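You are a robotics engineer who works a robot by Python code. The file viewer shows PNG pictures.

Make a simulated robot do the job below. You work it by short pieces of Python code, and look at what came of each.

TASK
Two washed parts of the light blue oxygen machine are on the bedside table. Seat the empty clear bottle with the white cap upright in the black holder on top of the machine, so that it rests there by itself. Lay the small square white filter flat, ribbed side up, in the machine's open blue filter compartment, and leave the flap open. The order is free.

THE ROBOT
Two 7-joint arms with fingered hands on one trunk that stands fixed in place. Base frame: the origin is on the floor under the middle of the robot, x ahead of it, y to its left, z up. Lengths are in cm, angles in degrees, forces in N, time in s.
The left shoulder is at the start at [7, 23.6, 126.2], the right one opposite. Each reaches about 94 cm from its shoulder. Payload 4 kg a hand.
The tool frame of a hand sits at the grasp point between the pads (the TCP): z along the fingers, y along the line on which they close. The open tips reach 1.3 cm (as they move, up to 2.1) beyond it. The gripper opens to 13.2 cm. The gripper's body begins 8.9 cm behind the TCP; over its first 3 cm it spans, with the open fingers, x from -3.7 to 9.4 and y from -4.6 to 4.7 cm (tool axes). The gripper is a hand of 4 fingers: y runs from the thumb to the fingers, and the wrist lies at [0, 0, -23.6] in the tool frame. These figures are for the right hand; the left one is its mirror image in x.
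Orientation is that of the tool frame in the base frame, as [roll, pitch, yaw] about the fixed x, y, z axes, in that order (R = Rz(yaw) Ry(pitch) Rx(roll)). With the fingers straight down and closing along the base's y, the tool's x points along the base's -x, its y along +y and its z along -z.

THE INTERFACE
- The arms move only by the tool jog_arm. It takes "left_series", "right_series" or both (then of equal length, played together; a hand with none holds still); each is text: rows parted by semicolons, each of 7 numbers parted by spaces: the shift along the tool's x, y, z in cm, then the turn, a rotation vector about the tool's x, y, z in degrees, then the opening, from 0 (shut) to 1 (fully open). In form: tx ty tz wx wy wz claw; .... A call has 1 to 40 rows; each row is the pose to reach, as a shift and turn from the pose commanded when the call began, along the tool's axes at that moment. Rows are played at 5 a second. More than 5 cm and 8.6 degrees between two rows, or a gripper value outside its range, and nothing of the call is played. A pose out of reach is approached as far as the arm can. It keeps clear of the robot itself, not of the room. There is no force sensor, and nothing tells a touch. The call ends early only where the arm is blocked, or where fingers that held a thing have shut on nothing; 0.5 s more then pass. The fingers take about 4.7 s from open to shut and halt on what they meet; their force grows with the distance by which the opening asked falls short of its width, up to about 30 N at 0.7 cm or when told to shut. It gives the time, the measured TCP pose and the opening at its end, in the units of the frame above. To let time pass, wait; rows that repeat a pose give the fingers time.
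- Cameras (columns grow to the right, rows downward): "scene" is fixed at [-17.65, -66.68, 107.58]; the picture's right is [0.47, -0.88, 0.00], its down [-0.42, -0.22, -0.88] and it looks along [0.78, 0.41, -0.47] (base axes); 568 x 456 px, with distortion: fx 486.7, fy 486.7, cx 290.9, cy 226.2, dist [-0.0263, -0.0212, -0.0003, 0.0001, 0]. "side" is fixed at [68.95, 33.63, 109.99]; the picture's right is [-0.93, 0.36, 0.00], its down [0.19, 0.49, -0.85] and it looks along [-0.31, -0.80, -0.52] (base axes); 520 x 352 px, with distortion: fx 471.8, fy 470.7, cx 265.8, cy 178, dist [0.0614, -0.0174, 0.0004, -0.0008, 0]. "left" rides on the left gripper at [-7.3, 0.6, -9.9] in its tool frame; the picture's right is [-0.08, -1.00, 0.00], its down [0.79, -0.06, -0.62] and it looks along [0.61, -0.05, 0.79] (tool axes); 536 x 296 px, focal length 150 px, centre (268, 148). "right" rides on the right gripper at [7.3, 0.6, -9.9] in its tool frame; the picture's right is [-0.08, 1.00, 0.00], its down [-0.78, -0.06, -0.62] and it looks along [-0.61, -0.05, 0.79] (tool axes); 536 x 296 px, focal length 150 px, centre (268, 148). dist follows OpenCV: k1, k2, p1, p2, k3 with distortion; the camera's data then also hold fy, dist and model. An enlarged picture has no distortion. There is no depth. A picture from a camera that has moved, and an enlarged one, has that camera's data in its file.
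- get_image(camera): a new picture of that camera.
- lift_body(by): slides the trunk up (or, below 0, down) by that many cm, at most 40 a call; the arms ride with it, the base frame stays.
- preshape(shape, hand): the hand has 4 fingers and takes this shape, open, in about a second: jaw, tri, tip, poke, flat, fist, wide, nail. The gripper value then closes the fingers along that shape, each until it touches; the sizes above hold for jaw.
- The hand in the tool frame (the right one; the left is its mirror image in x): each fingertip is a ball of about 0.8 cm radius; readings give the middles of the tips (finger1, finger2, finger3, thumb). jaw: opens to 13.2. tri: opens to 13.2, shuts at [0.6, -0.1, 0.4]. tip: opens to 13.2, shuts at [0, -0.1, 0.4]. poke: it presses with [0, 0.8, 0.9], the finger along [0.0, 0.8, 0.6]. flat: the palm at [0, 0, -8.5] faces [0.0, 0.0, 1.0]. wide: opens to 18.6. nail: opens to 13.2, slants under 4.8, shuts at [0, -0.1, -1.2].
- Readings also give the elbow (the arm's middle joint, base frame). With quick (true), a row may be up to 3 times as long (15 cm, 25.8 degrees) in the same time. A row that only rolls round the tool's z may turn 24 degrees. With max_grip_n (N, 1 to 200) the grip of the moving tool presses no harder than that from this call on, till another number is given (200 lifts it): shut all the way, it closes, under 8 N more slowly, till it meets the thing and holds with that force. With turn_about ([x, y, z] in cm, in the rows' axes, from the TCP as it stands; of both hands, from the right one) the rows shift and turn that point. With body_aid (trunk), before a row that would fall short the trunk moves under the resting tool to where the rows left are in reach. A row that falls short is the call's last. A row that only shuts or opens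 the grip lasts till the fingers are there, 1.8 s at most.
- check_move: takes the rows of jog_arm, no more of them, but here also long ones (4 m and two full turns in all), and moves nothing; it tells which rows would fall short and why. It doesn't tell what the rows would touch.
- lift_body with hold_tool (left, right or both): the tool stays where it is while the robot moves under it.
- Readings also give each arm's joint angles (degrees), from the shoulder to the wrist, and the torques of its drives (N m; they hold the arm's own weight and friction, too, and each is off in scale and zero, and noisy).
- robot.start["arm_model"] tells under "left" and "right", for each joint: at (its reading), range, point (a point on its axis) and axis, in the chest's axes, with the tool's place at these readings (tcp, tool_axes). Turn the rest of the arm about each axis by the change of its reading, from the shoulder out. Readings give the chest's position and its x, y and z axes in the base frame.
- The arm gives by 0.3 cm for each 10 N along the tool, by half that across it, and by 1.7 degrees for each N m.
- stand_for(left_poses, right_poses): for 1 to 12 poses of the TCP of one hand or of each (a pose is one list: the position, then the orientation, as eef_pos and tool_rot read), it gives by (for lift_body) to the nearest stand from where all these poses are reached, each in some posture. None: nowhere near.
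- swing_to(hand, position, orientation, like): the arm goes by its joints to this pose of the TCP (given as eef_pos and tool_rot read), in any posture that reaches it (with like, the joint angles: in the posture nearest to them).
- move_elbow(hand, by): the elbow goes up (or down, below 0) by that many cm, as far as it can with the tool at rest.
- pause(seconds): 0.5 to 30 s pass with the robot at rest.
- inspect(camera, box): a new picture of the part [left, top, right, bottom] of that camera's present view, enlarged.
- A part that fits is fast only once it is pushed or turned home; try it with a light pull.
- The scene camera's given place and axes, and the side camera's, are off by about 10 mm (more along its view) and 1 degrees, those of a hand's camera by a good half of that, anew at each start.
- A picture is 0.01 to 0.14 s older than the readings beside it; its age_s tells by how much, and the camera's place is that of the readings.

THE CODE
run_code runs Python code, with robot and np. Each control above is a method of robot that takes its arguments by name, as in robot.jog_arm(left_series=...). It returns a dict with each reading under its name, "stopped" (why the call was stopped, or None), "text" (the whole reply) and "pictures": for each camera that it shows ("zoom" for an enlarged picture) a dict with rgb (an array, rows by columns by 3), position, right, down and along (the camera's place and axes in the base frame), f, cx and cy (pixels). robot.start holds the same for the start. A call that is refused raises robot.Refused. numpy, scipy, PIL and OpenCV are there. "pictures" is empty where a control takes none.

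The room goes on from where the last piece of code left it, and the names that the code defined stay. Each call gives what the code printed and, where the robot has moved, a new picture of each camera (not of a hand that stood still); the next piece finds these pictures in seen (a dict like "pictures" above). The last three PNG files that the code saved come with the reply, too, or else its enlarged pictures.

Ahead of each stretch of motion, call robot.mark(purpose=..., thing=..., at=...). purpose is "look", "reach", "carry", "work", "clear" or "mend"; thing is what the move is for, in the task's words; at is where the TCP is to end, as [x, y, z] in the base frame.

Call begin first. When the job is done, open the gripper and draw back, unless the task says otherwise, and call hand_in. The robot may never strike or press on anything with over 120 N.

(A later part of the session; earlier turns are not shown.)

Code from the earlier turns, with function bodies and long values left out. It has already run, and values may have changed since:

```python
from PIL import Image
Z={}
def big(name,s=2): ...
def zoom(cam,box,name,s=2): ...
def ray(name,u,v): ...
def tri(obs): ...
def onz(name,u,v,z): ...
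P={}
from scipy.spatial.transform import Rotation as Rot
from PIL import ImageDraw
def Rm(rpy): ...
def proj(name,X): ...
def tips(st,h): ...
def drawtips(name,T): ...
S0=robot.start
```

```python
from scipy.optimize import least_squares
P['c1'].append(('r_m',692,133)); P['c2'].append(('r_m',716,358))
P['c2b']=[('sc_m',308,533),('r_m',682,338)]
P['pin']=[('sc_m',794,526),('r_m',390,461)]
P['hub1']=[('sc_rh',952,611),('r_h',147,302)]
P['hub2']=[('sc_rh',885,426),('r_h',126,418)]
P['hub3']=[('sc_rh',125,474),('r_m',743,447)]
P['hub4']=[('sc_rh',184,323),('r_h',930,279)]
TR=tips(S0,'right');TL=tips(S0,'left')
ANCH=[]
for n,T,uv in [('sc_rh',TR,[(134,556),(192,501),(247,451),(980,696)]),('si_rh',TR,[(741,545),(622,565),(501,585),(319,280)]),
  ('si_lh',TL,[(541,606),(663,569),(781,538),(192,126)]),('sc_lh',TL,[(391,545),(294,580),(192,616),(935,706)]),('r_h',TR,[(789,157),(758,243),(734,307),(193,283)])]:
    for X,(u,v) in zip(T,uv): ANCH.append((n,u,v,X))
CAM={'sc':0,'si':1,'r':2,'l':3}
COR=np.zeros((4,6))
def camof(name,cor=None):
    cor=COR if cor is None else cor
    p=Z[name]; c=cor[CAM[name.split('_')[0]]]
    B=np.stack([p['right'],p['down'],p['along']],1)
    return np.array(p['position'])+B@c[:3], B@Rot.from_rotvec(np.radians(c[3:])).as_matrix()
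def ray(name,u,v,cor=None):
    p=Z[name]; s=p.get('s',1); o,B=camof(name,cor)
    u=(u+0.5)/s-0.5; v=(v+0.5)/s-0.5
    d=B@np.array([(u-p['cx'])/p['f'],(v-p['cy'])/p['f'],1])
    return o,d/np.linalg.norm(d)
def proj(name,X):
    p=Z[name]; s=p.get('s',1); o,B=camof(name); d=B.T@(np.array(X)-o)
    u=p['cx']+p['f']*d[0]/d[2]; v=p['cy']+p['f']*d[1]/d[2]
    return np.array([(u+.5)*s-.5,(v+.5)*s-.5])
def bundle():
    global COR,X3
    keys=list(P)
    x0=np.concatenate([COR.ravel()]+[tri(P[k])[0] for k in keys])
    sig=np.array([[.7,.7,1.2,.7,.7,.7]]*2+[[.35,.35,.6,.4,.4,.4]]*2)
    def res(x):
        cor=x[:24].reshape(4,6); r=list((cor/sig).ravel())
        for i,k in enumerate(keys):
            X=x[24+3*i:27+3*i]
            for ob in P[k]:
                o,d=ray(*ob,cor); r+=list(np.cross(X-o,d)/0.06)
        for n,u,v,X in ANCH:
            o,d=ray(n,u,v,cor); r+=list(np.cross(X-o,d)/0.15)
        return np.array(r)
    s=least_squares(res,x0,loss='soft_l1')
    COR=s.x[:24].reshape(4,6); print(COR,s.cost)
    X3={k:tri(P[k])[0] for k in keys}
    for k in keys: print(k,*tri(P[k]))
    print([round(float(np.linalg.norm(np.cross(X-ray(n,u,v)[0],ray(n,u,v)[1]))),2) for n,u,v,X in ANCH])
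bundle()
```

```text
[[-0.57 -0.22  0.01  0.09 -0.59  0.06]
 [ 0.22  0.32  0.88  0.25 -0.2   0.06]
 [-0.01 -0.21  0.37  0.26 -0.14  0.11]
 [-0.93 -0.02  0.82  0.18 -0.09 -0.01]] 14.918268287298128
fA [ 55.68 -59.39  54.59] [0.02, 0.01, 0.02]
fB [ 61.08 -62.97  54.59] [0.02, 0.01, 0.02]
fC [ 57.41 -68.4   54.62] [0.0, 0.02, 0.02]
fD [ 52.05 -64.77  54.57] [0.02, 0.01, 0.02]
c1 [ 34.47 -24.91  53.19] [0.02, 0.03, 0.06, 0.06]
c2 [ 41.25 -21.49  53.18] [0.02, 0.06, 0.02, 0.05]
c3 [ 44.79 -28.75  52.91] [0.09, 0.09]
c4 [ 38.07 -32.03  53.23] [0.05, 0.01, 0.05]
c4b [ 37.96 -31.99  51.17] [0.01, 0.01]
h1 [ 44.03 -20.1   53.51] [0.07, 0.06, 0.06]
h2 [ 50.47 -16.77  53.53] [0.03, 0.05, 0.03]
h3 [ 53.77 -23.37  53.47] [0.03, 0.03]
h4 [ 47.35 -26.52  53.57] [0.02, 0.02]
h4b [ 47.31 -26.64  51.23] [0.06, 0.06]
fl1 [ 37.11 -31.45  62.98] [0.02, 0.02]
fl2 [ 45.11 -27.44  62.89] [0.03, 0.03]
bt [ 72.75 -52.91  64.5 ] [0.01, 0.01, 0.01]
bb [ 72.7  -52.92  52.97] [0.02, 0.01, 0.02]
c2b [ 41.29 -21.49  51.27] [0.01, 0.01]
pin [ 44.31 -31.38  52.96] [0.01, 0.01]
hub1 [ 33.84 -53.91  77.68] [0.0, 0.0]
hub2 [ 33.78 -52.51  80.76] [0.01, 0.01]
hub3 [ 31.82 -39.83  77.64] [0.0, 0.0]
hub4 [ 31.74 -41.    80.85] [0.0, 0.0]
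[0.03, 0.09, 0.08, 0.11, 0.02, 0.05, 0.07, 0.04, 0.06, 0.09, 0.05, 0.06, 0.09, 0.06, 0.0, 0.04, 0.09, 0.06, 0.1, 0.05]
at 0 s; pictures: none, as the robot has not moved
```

```python
for n in ['sc_t','si_t','r_t']: Z[n]['s']=1
print('cup top',tri([('sc_t',497,212),('si_t',255,49)]))
print('cup base front',onz('sc_t',452,380,53),onz('si_t',274,160,53))
print('tissue',tri([('sc_t',355,232),('r_t',196,170)]))
print('filter bottom',tri([('sc_f',548,684),('si_f',746,312),('r_f',462,120)]),tri([('sc_f',215,427),('si_f',622,482),('r_f',725,221)]))
print('handle back base',tri([('sc_rh',720,850),('si_f',858,660)]))
print('handle front base',tri([('sc_rh',185,845),('si_m',277,25)]))
hb=tri([('sc_rh',720,850),('si_f',858,660)])[0]
for z in [60,61,62,63,64]: print(z,proj('sc_rh',[hb[0]-1,hb[1]+2,z]))
# bottle dims
for n,a,b,z in [('sc_b',(434,150),(791,192),64.4),('si_b',(263,148),(553,100),64.4),('r_b',(411,482),(624,484),64.4),('sc_b',(358,560),(733,600),56.5),('r_b',(428,230),(631,230),57)]:
    o,d1=ray(n,*a);o,d2=ray(n,*b);D=np.linalg.norm(np.array([72.72,-52.9,z])-o);print(n,np.arccos(d1@d2)*D)
o,_=camof('sc_b'); dv=(o-np.array([72.72,-52.9,0]))[:2]; dv/=np.linalg.norm(dv)
for z in [64.5,62.5,62,61.5,61,60.5,60]: print(z,proj('sc_b',[72.72+2.9*dv[0],-52.9+2.9*dv[1],z]))
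def Rtool(head,tilt):
    h=np.radians(head);t=np.radians(tilt)
    e=np.array([np.cos(h),np.sin(h),0]);up=np.array([0,0,1.])
    z=-(np.cos(t)*up+np.sin(t)*e); x=np.cos(t)*e-np.sin(t)*up
    return np.stack([x,np.cross(z,x),z],1)
def rpy(R): return list(Rot.from_matrix(R).as_euler('xyz',degrees=True))
FC=np.mean([X3[k] for k in ['fA','fB','fC','fD']],0); print(FC)
poses=[[56.55,-63.88,55.3]+rpy(Rtool(146.2,20)),[39.4,-26.2,55.3]+rpy(Rtool(116.8,20)),[72.7,-52.9,63.5]+rpy(Rtool(156,25)),[48.9,-21.7,62]+rpy(Rtool(185,25))]
for p in poses: print(robot.stand_for(right_poses=[p])['text'])
print(robot.stand_for(right_poses=poses)['text'])
for t in [10,15,20,30,40]: print(t,robot.stand_for(right_poses=[[72.7,-52.9,63.5]+rpy(Rtool(156,t))])['text'])
```

```text
cup top (array([ 61.68, -73.17,  64.95]), [0.08, 0.08])
cup base front [ 61.12 -73.42  53.  ] [ 61.61 -73.78  53.  ]
tissue (array([ 71.57, -66.17,  55.5 ]), [0.02, 0.02])
filter bottom (array([ 52.1 , -64.8 ,  53.11]), [0.01, 0.01, 0.0]) (array([ 55.71, -59.44,  53.06]), [0.04, 0.04, 0.01])
handle back base (array([ 54.25, -44.3 ,  57.89]), [0.11, 0.11])
handle front base (array([ 48.52, -32.6 ,  57.63]), [0.04, 0.04])
60 [636.1  771.78]
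61 [638.83 736.32]
62 [641.6  700.47]
63 [644.39 664.23]
64 [647.21 627.59]
sc_b 5.7026997709764204
si_b 5.682883493193374
r_b 5.736840806231965
sc_b 6.219001996498067
r_b 6.195313230168193
64.5 [598.7 246.8]
62.5 [580.61 354.92]
62 [576.15 381.61]
61.5 [571.7  408.17]
61 [567.28 434.61]
60.5 [562.88 460.91]
60 [558.51 487.08]
[ 56.56 -63.88  54.59]
by: -40.0
by: 0.0
by: -40.0
by: 0.0
by: -40.0
10 by: None
15 by: -40.0
20 by: -40.0
30 by: -40.0
40 by: -40.0
at 0 s; pictures: scene, side
```

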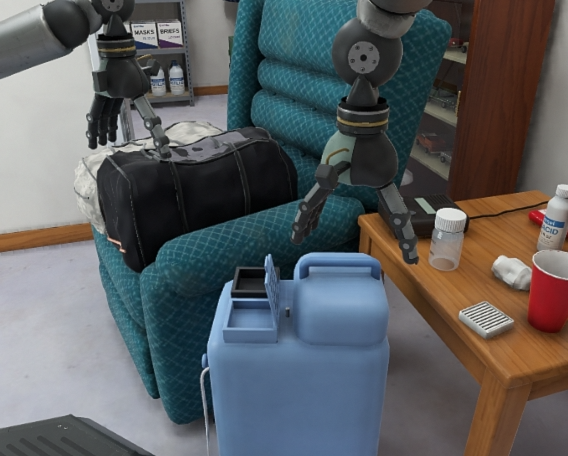

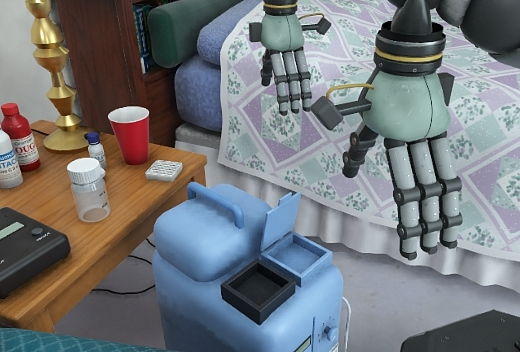

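```python
AM=robot.start['arm_model']
def fk(q,h='right',chest=None):
    m=AM[h]; R=np.eye(3); t=np.zeros(3); pts=[]
    for i in range(7):
        a=np.array(m['axis'][i]);a=a/np.linalg.norm(a);p=np.array(m['point'][i])
        pts.append(R@p+t)
        Ri=Rot.from_rotvec(a*np.radians(q[i]-m['at'][i])).as_matrix()
        t=t+R@(p-Ri@p); R=R@Ri
    c=np.array(S0['chest position'] if chest is None else chest); C=np.array(S0['chest axes']).T
    return c+C@(R@np.array(m['tcp'])+t), C@R@np.array(m['tool_axes']).T, c+np.array(pts)@C.T
def ik(p,R,dz,q0,h='right'):
    ch=np.array(S0['chest position'])+[0,0,dz]; rg=np.array(AM[h]['range'])
    def f(q):
        a,B,_=fk(q,h,ch)
        return np.r_[(a-p)*10,np.degrees(Rot.from_matrix(B@R.T).as_rotvec())*3,(q-q0)*0.01]
    s=least_squares(f,np.clip(q0,rg[:,0]+1.1,rg[:,1]-1.1),bounds=(rg[:,0]+1,rg[:,1]-1))
    return s.x,np.linalg.norm(s.fun[:6])/10,fk(s.x,h,ch)[2]
q0=np.array(S0['right_joint angles'])
for dz in [-15,-20,-25,-30]:
    q=q0
    for nm,p,R in [('fp',[56.55,-63.88,55.3],Rtool(146.2,18)),('fl',[39.4,-26.2,55.3],Rtool(116.8,18)),('bp20',[72.7,-52.9,64],Rtool(156,20)),('bp30',[72.7,-52.9,64],Rtool(156,30)),('bp40',[72.7,-52.9,59.5],Rtool(156,40)),('bl20',[48.9,-21.7,62],Rtool(185,20)),('bl40',[48.9,-21.7,58],Rtool(185,40))]:
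        q,e,pts=ik(np.array(p),R,dz,q)
        print(dz,nm,np.round(q),round(e,2),pts[3],robot.stand_for(right_poses=[[p[0],p[1],p[2]-dz]+rpy(R)])['text'])
```

```text
-15 fp [ 34.  50. -29.  42. -51. -29.  -7.] 0.0 [ 22.62 -49.1   93.3 ] by: -30.0
-15 fl [ 54.  41. -93. 106. -83. -48. 131.] 0.0 [ 29.63 -44.06  94.32] by: 0.0
-15 bp20 [ 65.  30. -37.  12. -48. -35. -26.] 0.01 [ 36.23 -39.16 100.26] by: -20.0
-15 bp30 [ 48.  40. -36.  45. -44. -37. -13.] 0.0 [ 29.32 -44.48  94.43] by: -20.0
-15 bp40 [ 39.  41. -41.  51. -24. -32. -15.] 0.0 [ 26.1  -44.81  91.18] by: -30.0
-15 bl20 [ 32.  47. -52. 110. -73. -50.  32.] 0.0 [ 22.33 -47.03  90.44] by: 0.0
-15 bl40 [ 25.  56. -76. 113.   5. -52. -16.] 0.0 [ 16.81 -50.71  91.62] by: 0.0
-20 fp [ 34.  54. -26.  51. -59. -32.  -1.] 0.0 [ 21.21 -50.91  89.88] by: -20.0
-20 fl [  70.   40. -108.  114.  -83.  -38.  143.] 0.0 [ 33.44 -43.77  95.73] by: 0.0
-20 bp20 [  92.   34. -143.   42.  -35.   22.   52.] 0.0 [ 36.87 -41.5  104.65] by: -20.0
-20 bp30 [  96.   41. -142.   58.  -29.    3.   55.] 0.0 [ 34.53 -44.97 106.41] by: -20.0
-20 bp40 [  89.   42. -143.   62.  -17.  -12.   56.] 0.0 [ 33.91 -45.55 103.18] by: -30.0
-20 bl20 [ 105.   38. -142.  120.  -38.  -27.   66.] 0.0 [ 35.36 -43.16 111.42] by: 0.0
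-20 bl40 [  89.   45. -146.  121.    0.  -56.   32.] 0.0 [ 32.64 -46.97 102.96] by: 0.0
-25 fp [ 35.  58. -24.  57. -67. -34.   5.] 0.0 [ 20.62 -52.16  86.62] by: -20.0
-25 fl [  83.   39. -116.  122.  -83.  -30.  150.] 0.0 [ 35.32 -43.36  96.43] by: 0.0
-25 bp20 [ 100.   36. -146.   49.  -38.   22.   53.] 0.0 [ 36.23 -42.42 103.66] by: -10.0
-25 bp30 [ 104.   42. -146.   64.  -32.    4.   56.] 0.0 [ 33.68 -45.66 105.11] by: -10.0
-25 bp40 [  98.   45. -146.   69.  -21.  -12.   57.] 0.0 [ 33.08 -46.69 102.2 ] by: -20.0
-25 bl20 [ 115.   37. -144.  125.  -41.  -22.   70.] 0.0 [ 34.16 -43.17 110.86] by: 0.0
-25 bl40 [  98.   47. -146.  128.  -13.  -56.   42.] 0.0 [ 32.13 -47.72 102.05] by: 0.0
-30 fp [ 38.  60. -22.  61. -75. -35.  11.] 0.0 [ 20.6  -53.04  83.46] by: -10.0
-30 fl [  94.   39. -120.  128.  -83.  -22.  154.] 0.0 [ 35.87 -43.12  96.75] by: 0.0
-30 bp20 [ 106.   37. -146.   52.  -43.   23.   51.] 0.0 [ 35.45 -42.95 101.75] by: -10.0
-30 bp30 [ 111.   44. -145.   67.  -37.    5.   54.] 0.0 [ 32.55 -46.3  102.96] by: -10.0
-30 bp40 [ 105.   47. -146.   74.  -26.  -11.   55.] 0.0 [ 31.69 -47.83 100.29] by: -20.0
-30 bl20 [ 122.   39. -142.  128.  -46.  -17.   73.] 0.0 [ 32.15 -43.9  109.19] by: 0.0
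-30 bl40 [ 108.   47. -146.  134.  -26.  -54.   55.] 0.0 [ 31.75 -47.53 101.52] by: 0.0
at 0 s; pictures: scene, side
```

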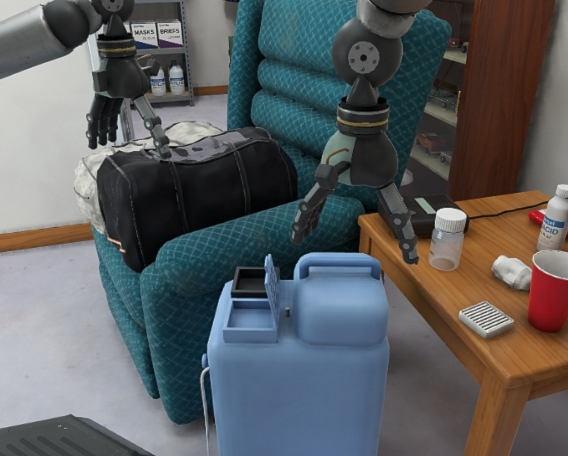

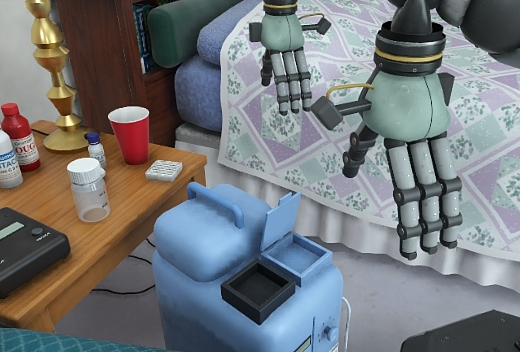

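```python
CMD={'p':np.array(S0['right_eef_pos']),'R':Rm(S0['right_tool_rot'])}
def row(p,R,g,base=None):
    b=base or CMD
    t=b['R'].T@(np.array(p)-b['p']); w=np.degrees(Rot.from_matrix(b['R'].T@R).as_rotvec())
    return ' '.join('%.3f'%v for v in list(t)+list(w))+' %.4f'%g
for dz in [-15,-20,-25]:
    up=np.array([0,0,-dz])
    for nm,seq in [('filter',[([56.55,-63.88,55.3],Rtool(146.2,18)),([54,-60,69],Rtool(146.2,18)),([38,-24,69],Rtool(116.8,18)),([39.4,-26.2,55.3],Rtool(116.8,18))]),
                   ('b20',[([72.7,-52.9,63.5],Rtool(156,20)),([70,-51,78],Rtool(156,20)),([48.9,-21.7,78],Rtool(185,20)),([48.9,-21.7,62],Rtool(185,20))]),
                   ('b30',[([72.7,-52.9,63.5],Rtool(156,30)),([70,-51,78],Rtool(156,30)),([48.9,-21.7,78],Rtool(185,30)),([48.9,-21.7,62],Rtool(185,30))])]:
        r=robot.check_move(right_series=';'.join(row(np.array(p)+up,R,0.6) for p,R in seq))
        print(dz,nm,r['text'])
```

```text
-15 filter every row is in reach
right fingertips at the last pose, as now bent (base frame): [[45.0, -21.1, 69.3], [46.0, -23.0, 70.0], [47.0, -25.0, 70.7], [32.7, -29.7, 70.0]]
-15 b20 every row is in reach
right fingertips at the last pose, as now bent (base frame): [[46.2, -14.5, 75.9], [48.3, -14.3, 76.7], [50.5, -14.2, 77.5], [49.6, -29.2, 76.8]]
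-15 b30 every row is in reach
right fingertips at the last pose, as now bent (base frame): [[46.4, -14.5, 75.6], [48.4, -14.3, 76.7], [50.4, -14.2, 77.9], [49.6, -29.2, 76.8]]
-20 filter every row is in reach
right fingertips at the last pose, as now bent (base frame): [[45.0, -21.1, 74.3], [46.0, -23.0, 75.0], [46.9, -25.0, 75.7], [32.6, -29.7, 75.0]]
-20 b20 every row is in reach
right fingertips at the last pose, as now bent (base frame): [[46.2, -14.5, 80.9], [48.3, -14.3, 81.7], [50.5, -14.2, 82.5], [49.6, -29.2, 81.8]]
-20 b30 every row is in reach
right fingertips at the last pose, as now bent (base frame): [[46.4, -14.5, 80.6], [48.4, -14.3, 81.7], [50.4, -14.2, 82.9], [49.6, -29.2, 81.8]]
-25 filter every row is in reach
right fingertips at the last pose, as now bent (base frame): [[45.0, -21.1, 79.3], [46.0, -23.0, 80.0], [46.9, -25.0, 80.7], [32.6, -29.7, 80.0]]
-25 b20 every row is in reach
right fingertips at the last pose, as now bent (base frame): [[46.2, -14.5, 85.9], [48.3, -14.3, 86.7], [50.5, -14.2, 87.5], [49.6, -29.2, 86.8]]
-25 b30 every row is in reach
right fingertips at the last pose, as now bent (base frame): [[46.4, -14.5, 85.6], [48.4, -14.3, 86.7], [50.4, -14.2, 87.9], [49.6, -29.2, 86.8]]
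at 0 s; pictures: scene, side
```

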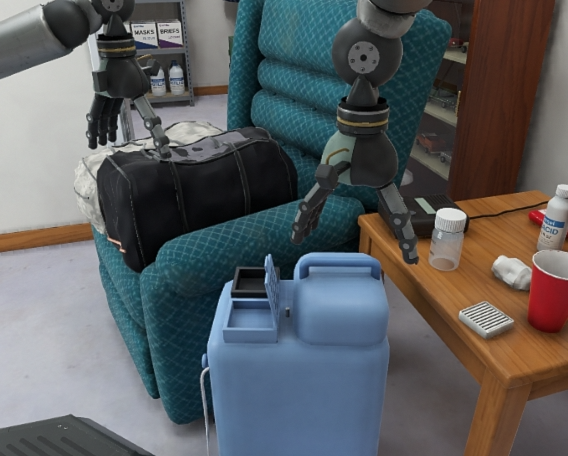

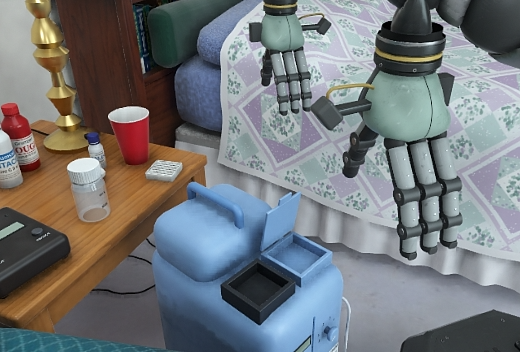

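```python
from scipy.spatial.transform import Slerp
from scipy.ndimage import gaussian_filter1d
CMD['g']=1.0
def plan(wps,v=3.5,w=6.0,smooth=0.0,ease=True):
    ps=[CMD['p']]+[np.array(a[0],float) for a in wps]; Rs=[CMD['R']]+[a[1] for a in wps]; gs=[CMD['g']]+[a[2] for a in wps]
    T=[0]
    for i in range(1,len(ps)):
        vv=wps[i-1][3] if len(wps[i-1])>3 else v
        T.append(T[-1]+max(np.linalg.norm(ps[i]-ps[i-1])/vv,np.degrees(Rot.from_matrix(Rs[i-1].T@Rs[i]).magnitude())/w,0.2))
    T=np.array(T); rv=np.array([Rot.from_matrix(Rs[0].T@R).as_rotvec() for R in Rs])
    D=np.c_[np.array(ps),rv,gs]; tt=np.linspace(0,T[-1],600)
    F=np.stack([np.interp(tt,T,D[:,j]) for j in range(7)],1)
    if smooth>0:
        E=np.r_[2*F[0]-F[:0:-1],F,2*F[-1]-F[-2::-1]]
        F=gaussian_filter1d(E,smooth/(tt[1]-tt[0]),axis=0)[599:1199]
    n=int(np.ceil(T[-1]))+(2 if ease else 0)
    sp=np.array([min(1,(i+1)/3,(n-i)/3) if ease else 1 for i in range(n)]); s=np.cumsum(sp)/sp.sum()*T[-1]
    G=np.stack([np.interp(s,tt,F[:,j]) for j in range(7)],1); G[-1]=D[-1]
    return [(g[:3],Rs[0]@Rot.from_rotvec(g[3:6]).as_matrix(),float(np.clip(g[6],0,1))) for g in G]
def ser(path): return ';'.join(row(*a) for a in path)
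def show(r):
    for k in ['stopped','t','right_eef_pos','right_tool_rot','right_width','right_fingertips','right_joint angles','right_joint torques','right_elbow','left_eef_pos','chest position']: print(k,r.get(k))
def play(path,**kw):
    global LAST
    r=robot.jog_arm(right_series=ser(path),**kw); LAST=r
    if r['stopped']: print(r['text']); CMD.update(p=np.array(r['right_eef_pos']),R=Rm(r['right_tool_rot']),g=path[-1][2])
    else: CMD.update(p=np.array(path[-1][0]),R=path[-1][1],g=path[-1][2])
    show(r); print('cmd',CMD['p'],np.round(rpy(CMD['R']),1)); return r
RF=Rtool(146.2,18)
pin_f=np.array([56.56,-63.88,54.15])
pre=pin_f-RF[:,2]*(1.2+6.5)
robot.mark(purpose='reach',thing='small square white filter',at=[float(a) for a in pre])
r=robot.preshape(shape='tip',hand='right'); show(r)
path=plan([(pre+[0,0,18],RF,0.68)])
print(len(path),robot.check_move(right_series=ser(path))['text'])
r=play(path)
if not r['stopped']:
    r=robot.lift_body(by=-18); LAST=r; show(r); CMD['p']=CMD['p']-[0,0,18]
```

```text
stopped None
t 0.9
right_eef_pos [34.97, -46.93, 75.95]
right_tool_rot [-179.9, -0.2, -179.9]
right_width 13.22
right_fingertips [[2.39, 10.0, -0.97], [0.01, 7.41, 0.54], [-2.27, 10.05, -0.96], [0.02, -7.52, 0.4]]
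right_joint angles [-2.6, 73.5, -18.2, 106.0, -74.5, -21.6, 15.3]
right_joint torques [7.84, 19.07, 9.11, 0.99, 0.37, -0.25, -0.25]
right_elbow [9.48, -56.56, 115.28]
left_eef_pos [41.11, -2.14, 80.46]
chest position [0.28, -0.24, 126.14]
10 every row is in reach
right fingertips at the last pose, as now bent (base frame): [[57.9, -52.9, 79.9], [58.7, -56.5, 79.2], [61.6, -55.3, 81.3], [50.3, -69.0, 79.2]]
stopped None
t 4.0
right_eef_pos [54.41, -62.62, 79.57]
right_tool_rot [-179.9, 18.0, 145.9]
right_width 8.78
right_fingertips [[2.28, 10.25, -1.33], [-0.02, 5.33, 0.5], [-2.29, 10.23, -1.17], [-0.02, -5.47, 0.41]]
right_joint angles [27.4, 60.7, -21.5, 66.7, -67.5, -32.8, 12.5]
right_joint torques [13.5, 18.7, 8.59, 1.64, 0.79, -0.33, -0.23]
right_elbow [17.85, -53.11, 111.53]
left_eef_pos [41.1, -2.12, 80.45]
chest position [0.45, -0.24, 126.15]
cmd [ 54.58 -62.56  79.47] [-180.    18.   146.2]
stopped None
t 6.8
right_eef_pos [54.32, -62.54, 61.57]
right_tool_rot [-179.9, 18.0, 145.9]
right_width 8.82
right_fingertips [[2.34, 10.29, -1.24], [-0.02, 5.33, 0.5], [-2.29, 10.23, -1.17], [-0.02, -5.47, 0.41]]
right_joint angles [27.4, 60.6, -21.3, 66.6, -67.7, -32.9, 12.3]
right_joint torques [14.04, 18.34, 8.42, 1.41, 0.94, -0.38, -0.25]
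right_elbow [17.95, -53.06, 93.5]
left_eef_pos [41.02, -2.17, 62.47]
chest position [0.42, -0.18, 108.14]
at 7 s; pictures: scene, right, left, side
```

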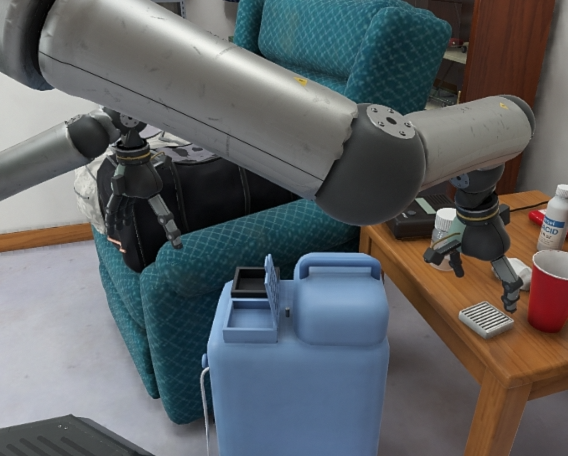

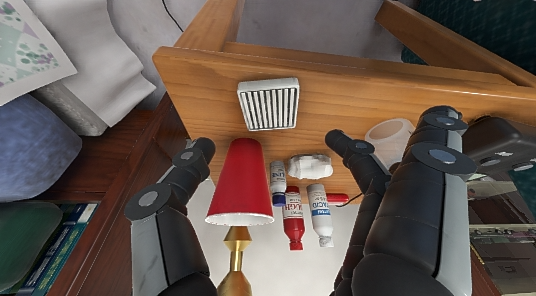

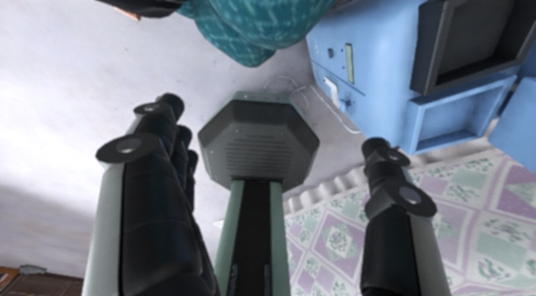

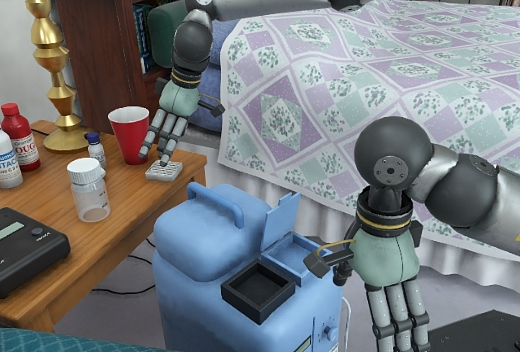

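```python
def marks(name,pts,col='red',closed=True):
    im=Image.open(name+'.png');d=ImageDraw.Draw(im)
    uv=[tuple(proj(name,X)) for X in pts]
    for u,v in uv: d.line([u-6,v,u+6,v],fill=col);d.line([u,v-6,u,v+6],fill=col)
    if closed: d.line(uv+[uv[0]],fill=col)
    im.save(name+'.png'); print(name,np.round(uv))
FP=[X3[k] for k in ['fA','fB','fC','fD']]
S1=LAST
zoom('right',[205,68,335,140],'r_f2'); marks('r_f2',FP)
zoom('scene',[415,235,545,345],'sc_f2'); drawtips('sc_f2',tips(S1,'right'))
zoom('side',[115,115,215,190],'si_f2'); drawtips('si_f2',tips(S1,'right'))
```

```text
r_f2 [[777. 135.]
 [743. 489.]
 [354. 515.]
 [259. 175.]]
sc_f2 [ 57.93 -52.56  62.01] 143 201 37
sc_f2 [ 57.45 -58.23  61.09] 400 316 38
sc_f2 [ 61.57 -55.09  63.37] 308 100 36
sc_f2 [ 51.37 -67.15  61.2 ] 818 591 42
si_f2 [ 57.93 -52.56  62.01] 503 457 37
si_f2 [ 57.45 -58.23  61.09] 482 374 35
si_f2 [ 61.57 -55.09  63.37] 307 378 37
si_f2 [ 51.37 -67.15  61.2 ] 661 169 32
at 7 s; pictures: r_f2.png, sc_f2.png, si_f2.png
```

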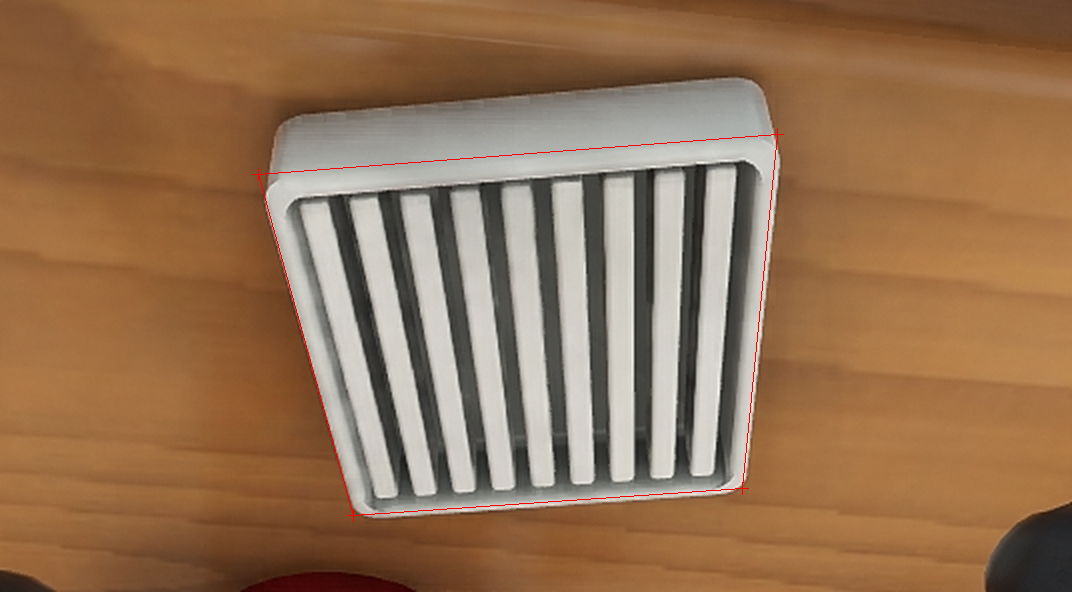

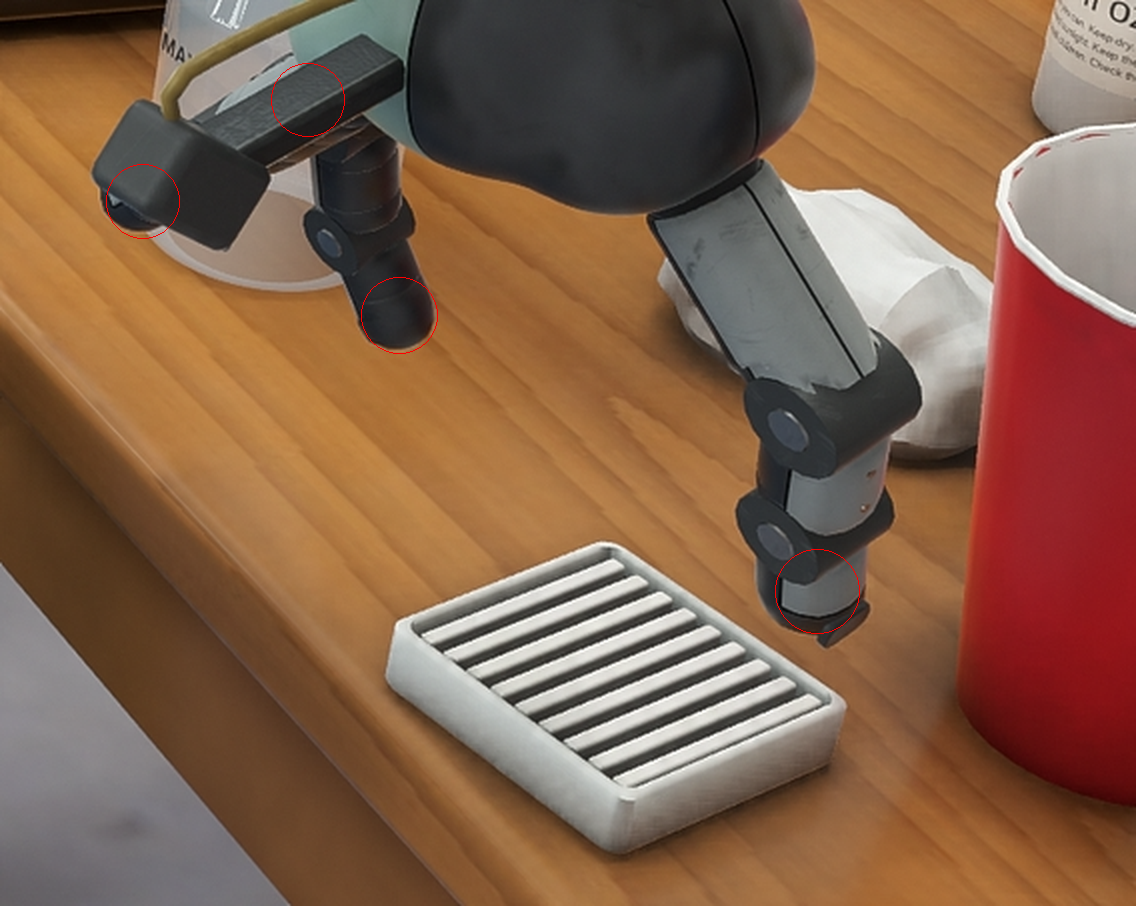

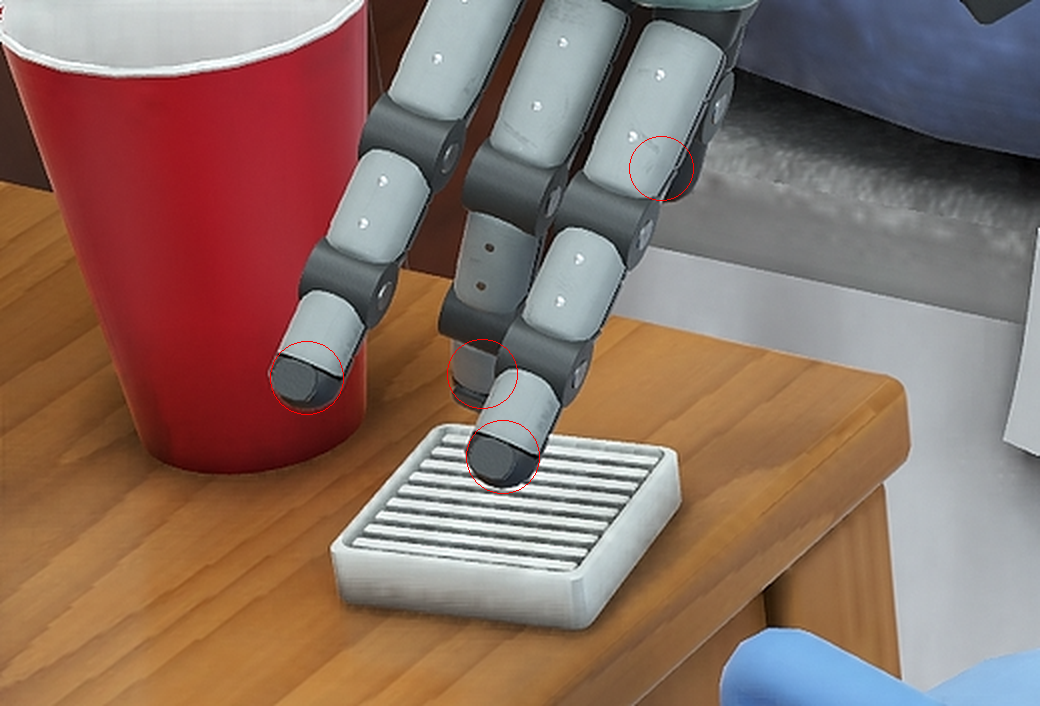

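```python
CMD['p']=np.array([54.40,-62.58,61.55]); CMD['R']=Rtool(146.0,18)
off=np.array([0,-0.03,0.46])
pin_f=np.array([56.57,-63.87,54.06])
gp=pin_f-RF@off
robot.mark(purpose='reach',thing='small square white filter',at=[float(a) for a in gp])
path=plan([(gp,RF,0.62)],v=1.8)
r=play(path)
print(tips(r,'right'))
zoom('right',[168,110,388,232],'r_f3'); marks('r_f3',FP)
zoom('scene',[435,270,535,350],'sc_f3'); drawtips('sc_f3',tips(r,'right'))
zoom('side',[120,135,207,194],'si_f3'); drawtips('si_f3',tips(r,'right'))
```

```text
stopped None
t 8.6
right_eef_pos [56.63, -63.82, 55.83]
right_tool_rot [178.0, 18.4, 145.9]
right_width 7.86
right_fingertips [[2.34, 9.72, -0.75], [-0.05, 4.89, 0.44], [-2.28, 9.68, -0.69], [-0.06, -4.98, 0.42]]
right_joint angles [32.6, 53.6, -26.2, 49.0, -56.1, -28.7, -2.7]
right_joint torques [4.97, 9.02, 1.76, -1.43, -0.46, -0.71, -0.44]
right_elbow [21.04, -50.5, 91.49]
left_eef_pos [41.01, -2.24, 62.42]
chest position [-0.03, -0.01, 108.27]
cmd [ 56.47 -63.77  54.5 ] [-180.    18.   146.2]
[[ 59.94 -54.36  56.12]
 [ 59.49 -59.83  55.59]
 [ 63.56 -56.86  57.52]
 [ 54.05 -68.07  55.29]]
r_f3 [[704. -42.]
 [651. 209.]
 [341. 237.]
 [232.   1.]]
sc_f3 [ 59.94 -54.36  56.12] 26 159 48
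sc_f3 [ 59.49 -59.83  55.59] 357 292 50
sc_f3 [ 63.56 -56.86  57.52] 240 20 48
sc_f3 [ 54.05 -68.07  55.29] 860 661 54
si_f3 [ 59.94 -54.36  56.12] 424 604 45
si_f3 [ 59.49 -59.83  55.59] 400 478 43
si_f3 [ 63.56 -56.86  57.52] 184 507 45
si_f3 [ 54.05 -68.07  55.29] 605 244 40
at 9 s; pictures: scene, right, side, r_f3.png, sc_f3.png, si_f3.png
```

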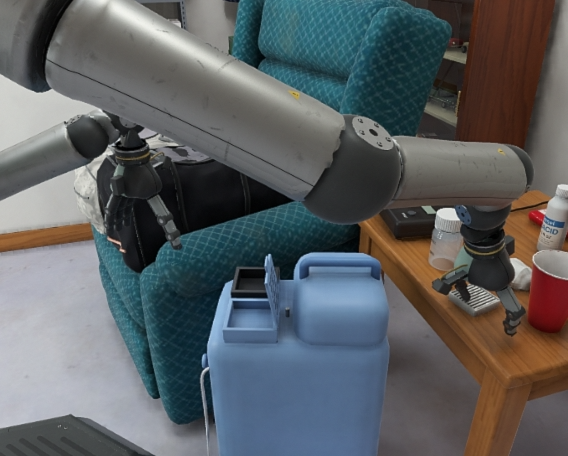

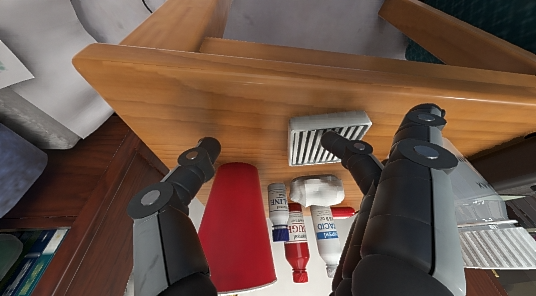

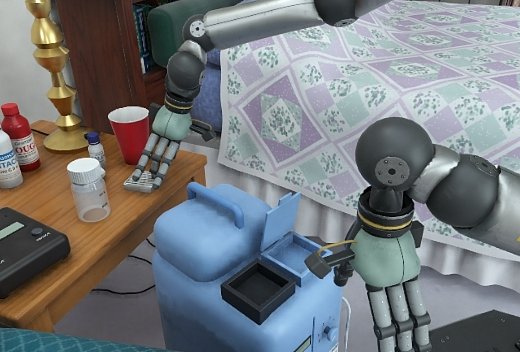

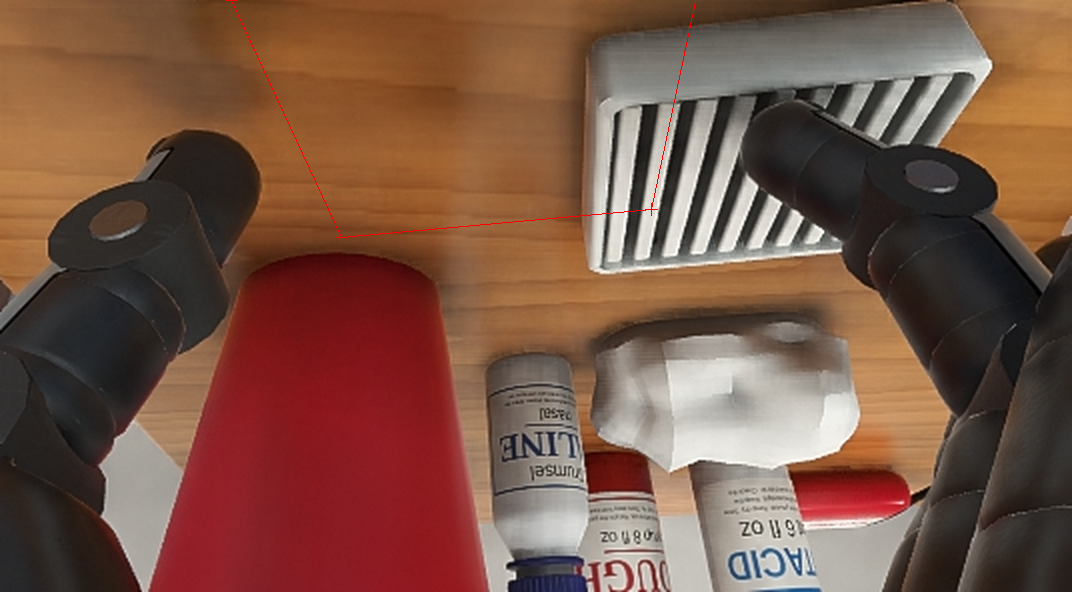

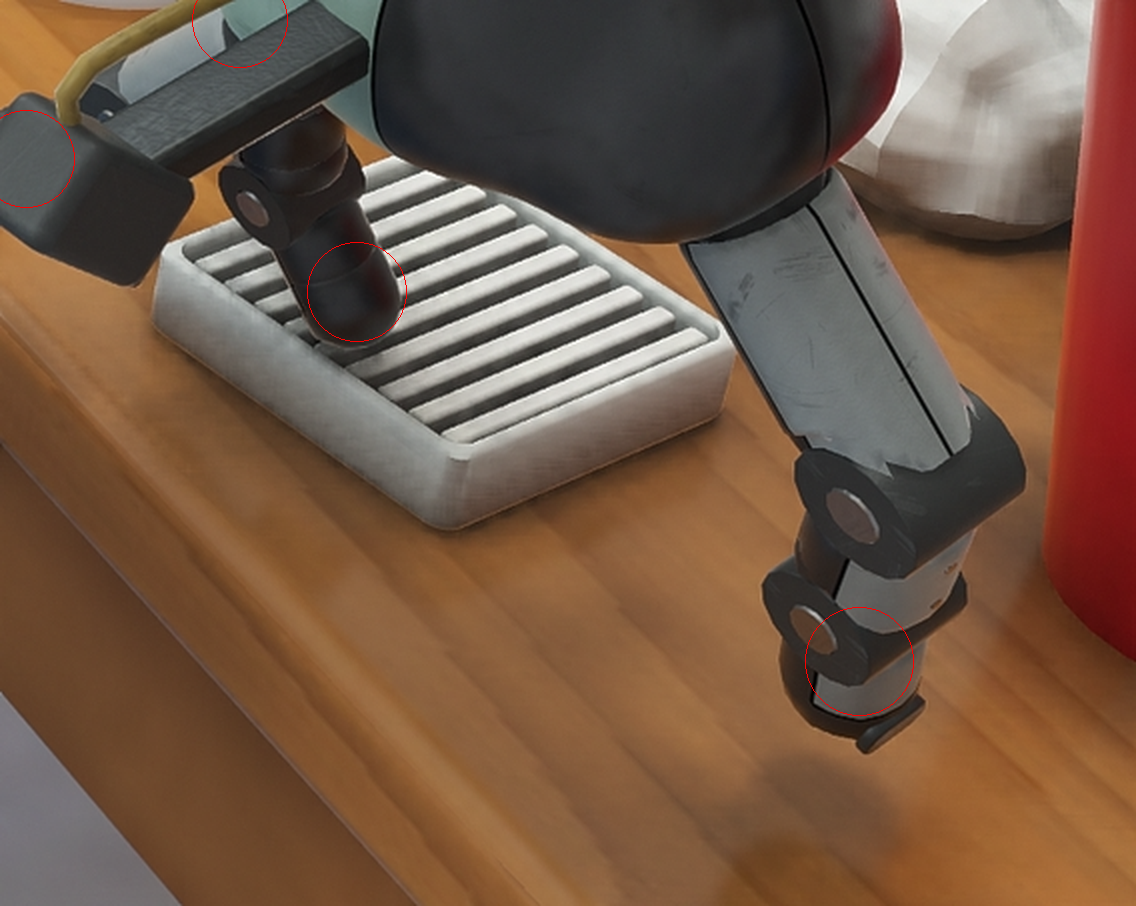

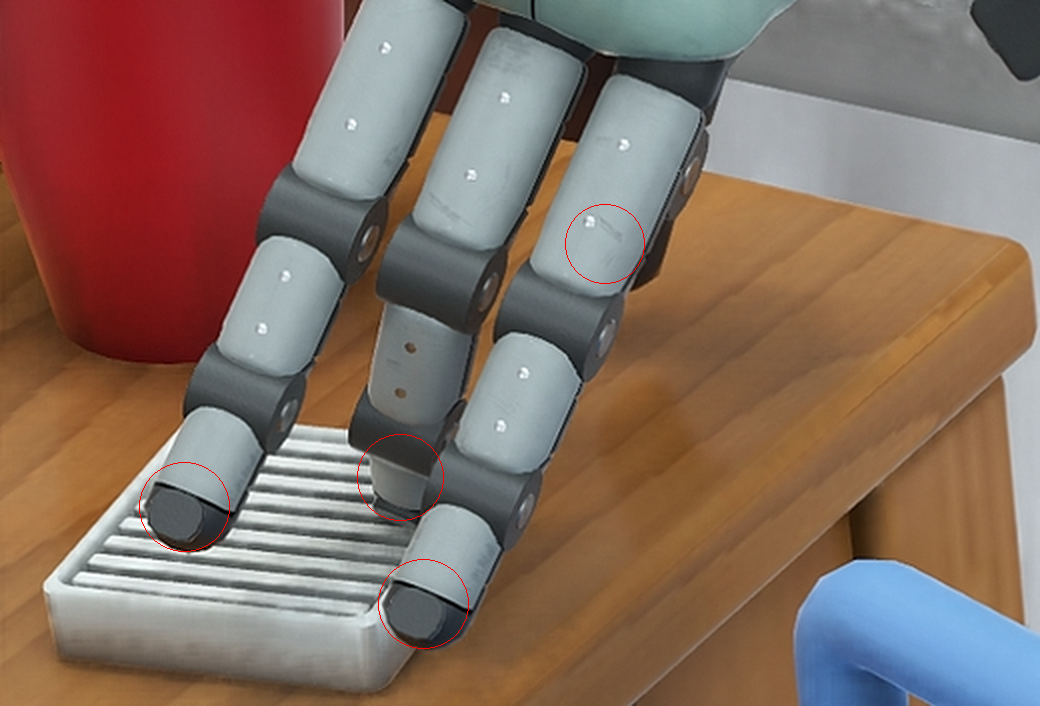

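```python
N={'A':[('r_f3',995,61),('sc_f3',158,246),('si_f3',371,626)],'D':[('r_f3',595,99),('sc_f3',459,461)],'C':[('r_f3',588,276),('sc_f3',741,331)],'B':[('si_f3',40,586)]}
for k,o in N.items():
    print(k,[onz(*a,54.58) for a in o], tri(o) if len(o)>1 else '')
FP2=[np.mean([onz(*a,54.58) for a in N[k] if a[0]!='r_f3'],0) for k in 'ABCD']
print(np.mean(FP2,0))
for i in range(4):
    d=FP2[(i+1)%4]-FP2[i]; print(np.linalg.norm(d),np.degrees(np.arctan2(d[1],d[0]))%90)
print(LAST['text'])
```

```text
A [array([ 60.85, -56.54,  54.58]), array([ 60.78, -56.55,  54.58]), array([ 60.7 , -56.48,  54.58])] (array([ 60.73, -56.54,  54.6 ]), [0.05, 0.01, 0.06])
D [array([ 57.22, -62.04,  54.58]), array([ 57.19, -61.98,  54.58])] (array([ 57.12, -61.99,  54.65]), [0.02, 0.02])
C [array([ 62.81, -65.58,  54.58]), array([ 62.83, -65.4 ,  54.58])] (array([ 62.49, -65.4 ,  54.78]), [0.02, 0.02])
B [array([ 66.14, -60.07,  54.58])] 
[ 61.72 -60.99  54.58]
6.462681108199444 56.62136665201689
6.271317665514285 58.180473908052946
6.598725406695778 58.80793047821646
6.520879238965047 56.96748295555514
t: 8.6
left_eef_pos: [41.01, -2.24, 62.42]
left_tool_rot: [179.8, 0.0, 180.0]
left_width: 13.19
left_shape: jaw
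left_fingertips: [[-2.26, 7.44, 0.48], [0.0, 7.27, 0.5], [2.31, 7.33, 0.46], [-0.03, -7.56, 0.38]]
left_joint angles: [7.5, -4.9, -37.5, 105.2, 1.6, -114.2, 126.3]
left_joint torques: [14.47, -8.08, 0.43, 5.38, -0.02, -0.12, -0.04]
left_elbow: [13.83, 18.37, 74.41]
right_eef_pos: [56.63, -63.82, 55.83]
right_tool_rot: [178.0, 18.4, 145.9]
right_width: 7.86
right_shape: tip
right_fingertips: [[2.34, 9.72, -0.75], [-0.05, 4.89, 0.44], [-2.28, 9.68, -0.69], [-0.06, -4.98, 0.42]]
right_joint angles: [32.6, 53.6, -26.2, 49.0, -56.1, -28.7, -2.7]
right_joint torques: [4.97, 9.02, 1.76, -1.43, -0.46, -0.71, -0.44]
right_elbow: [21.04, -50.5, 91.49]
right joints allow a turn about the tool's z of: [360.0, -220.0]
trunk travel left (down, up): [-56.1, 37.9]
chest position: [-0.03, -0.01, 108.27]
chest axes: [[1.0, -0.0004, 0.0], [0.0004, 1.0, 0.0001], [0.0, -0.0001, 1.0]]
at 9 s; pictures: none, as the robot has not moved
```

```python
FC2=np.array([61.69,-61.01,54.58]); hd=146.5
ex=np.array([np.cos(np.radians(hd)),np.sin(np.radians(hd)),0]); ey=np.array([ex[1],-ex[0],0])
FP2=[FC2+3.25*(a*ex+b*ey) for a,b in [(1,1),(-1,1),(-1,-1),(1,-1)]]
RF=Rtool(hd,19)
pin_f=FC2+0.8*ex-0.05*ey; pin_f[2]=54.08
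gp=pin_f-RF@off
hov=gp-RF[:,2]*2.6
robot.mark(purpose='mend',thing='small square white filter',at=[float(a) for a in hov])
path=plan([(CMD['p']+[0,0,3.2],CMD['R'],0.62),(hov+[0,0,0.8],RF,0.62),(hov,RF,0.62)],v=1.6,smooth=0.5)
r=play(path)
print(tips(r,'right'))
zoom('right',[168,80,488,256],'r_f3'); marks('r_f3',FP2)
zoom('scene',[410,235,530,331],'sc_f3'); marks('sc_f3',FP2)
zoom('side',[65,135,200,227],'si_f3'); marks('si_f3',FP2); marks('si_f3',[X3['bt'],X3['bb']])
```

```text
stopped None
t 10.6
right_eef_pos [60.15, -59.92, 57.13]
right_tool_rot [-179.8, 18.7, 146.6]
right_width 8.24
right_fingertips [[2.34, 9.72, -0.75], [-0.06, 4.84, 0.52], [-2.26, 9.67, -0.64], [0.05, -5.07, 0.41]]
right_joint angles [36.8, 50.0, -28.1, 51.9, -58.1, -36.5, 1.4]
right_joint torques [16.01, 16.01, 7.48, 2.59, 0.95, -0.38, -0.21]
right_elbow [23.36, -49.24, 90.91]
left_eef_pos [40.9, -2.1, 62.38]
chest position [0.31, -0.21, 108.11]
cmd [ 60.18 -60.04  56.97] [180.   19.  146.5]
[[ 63.46 -50.46  57.06]
 [ 63.   -56.01  56.64]
 [ 67.1  -52.92  58.43]
 [ 57.42 -64.2   56.74]]
r_f3 [[461. 108.]
 [436. 248.]
 [252. 259.]
 [195. 127.]]
sc_f3 [[365. 532.]
 [602. 443.]
 [860. 611.]
 [616. 712.]]
si_f3 [[655. 402.]
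 [443. 376.]
 [544. 264.]
 [746. 287.]]
si_f3 [[146. 231.]
 [235. 606.]]
at 11 s; pictures: scene, right, side, r_f3.png, sc_f3.png, si_f3.png
```

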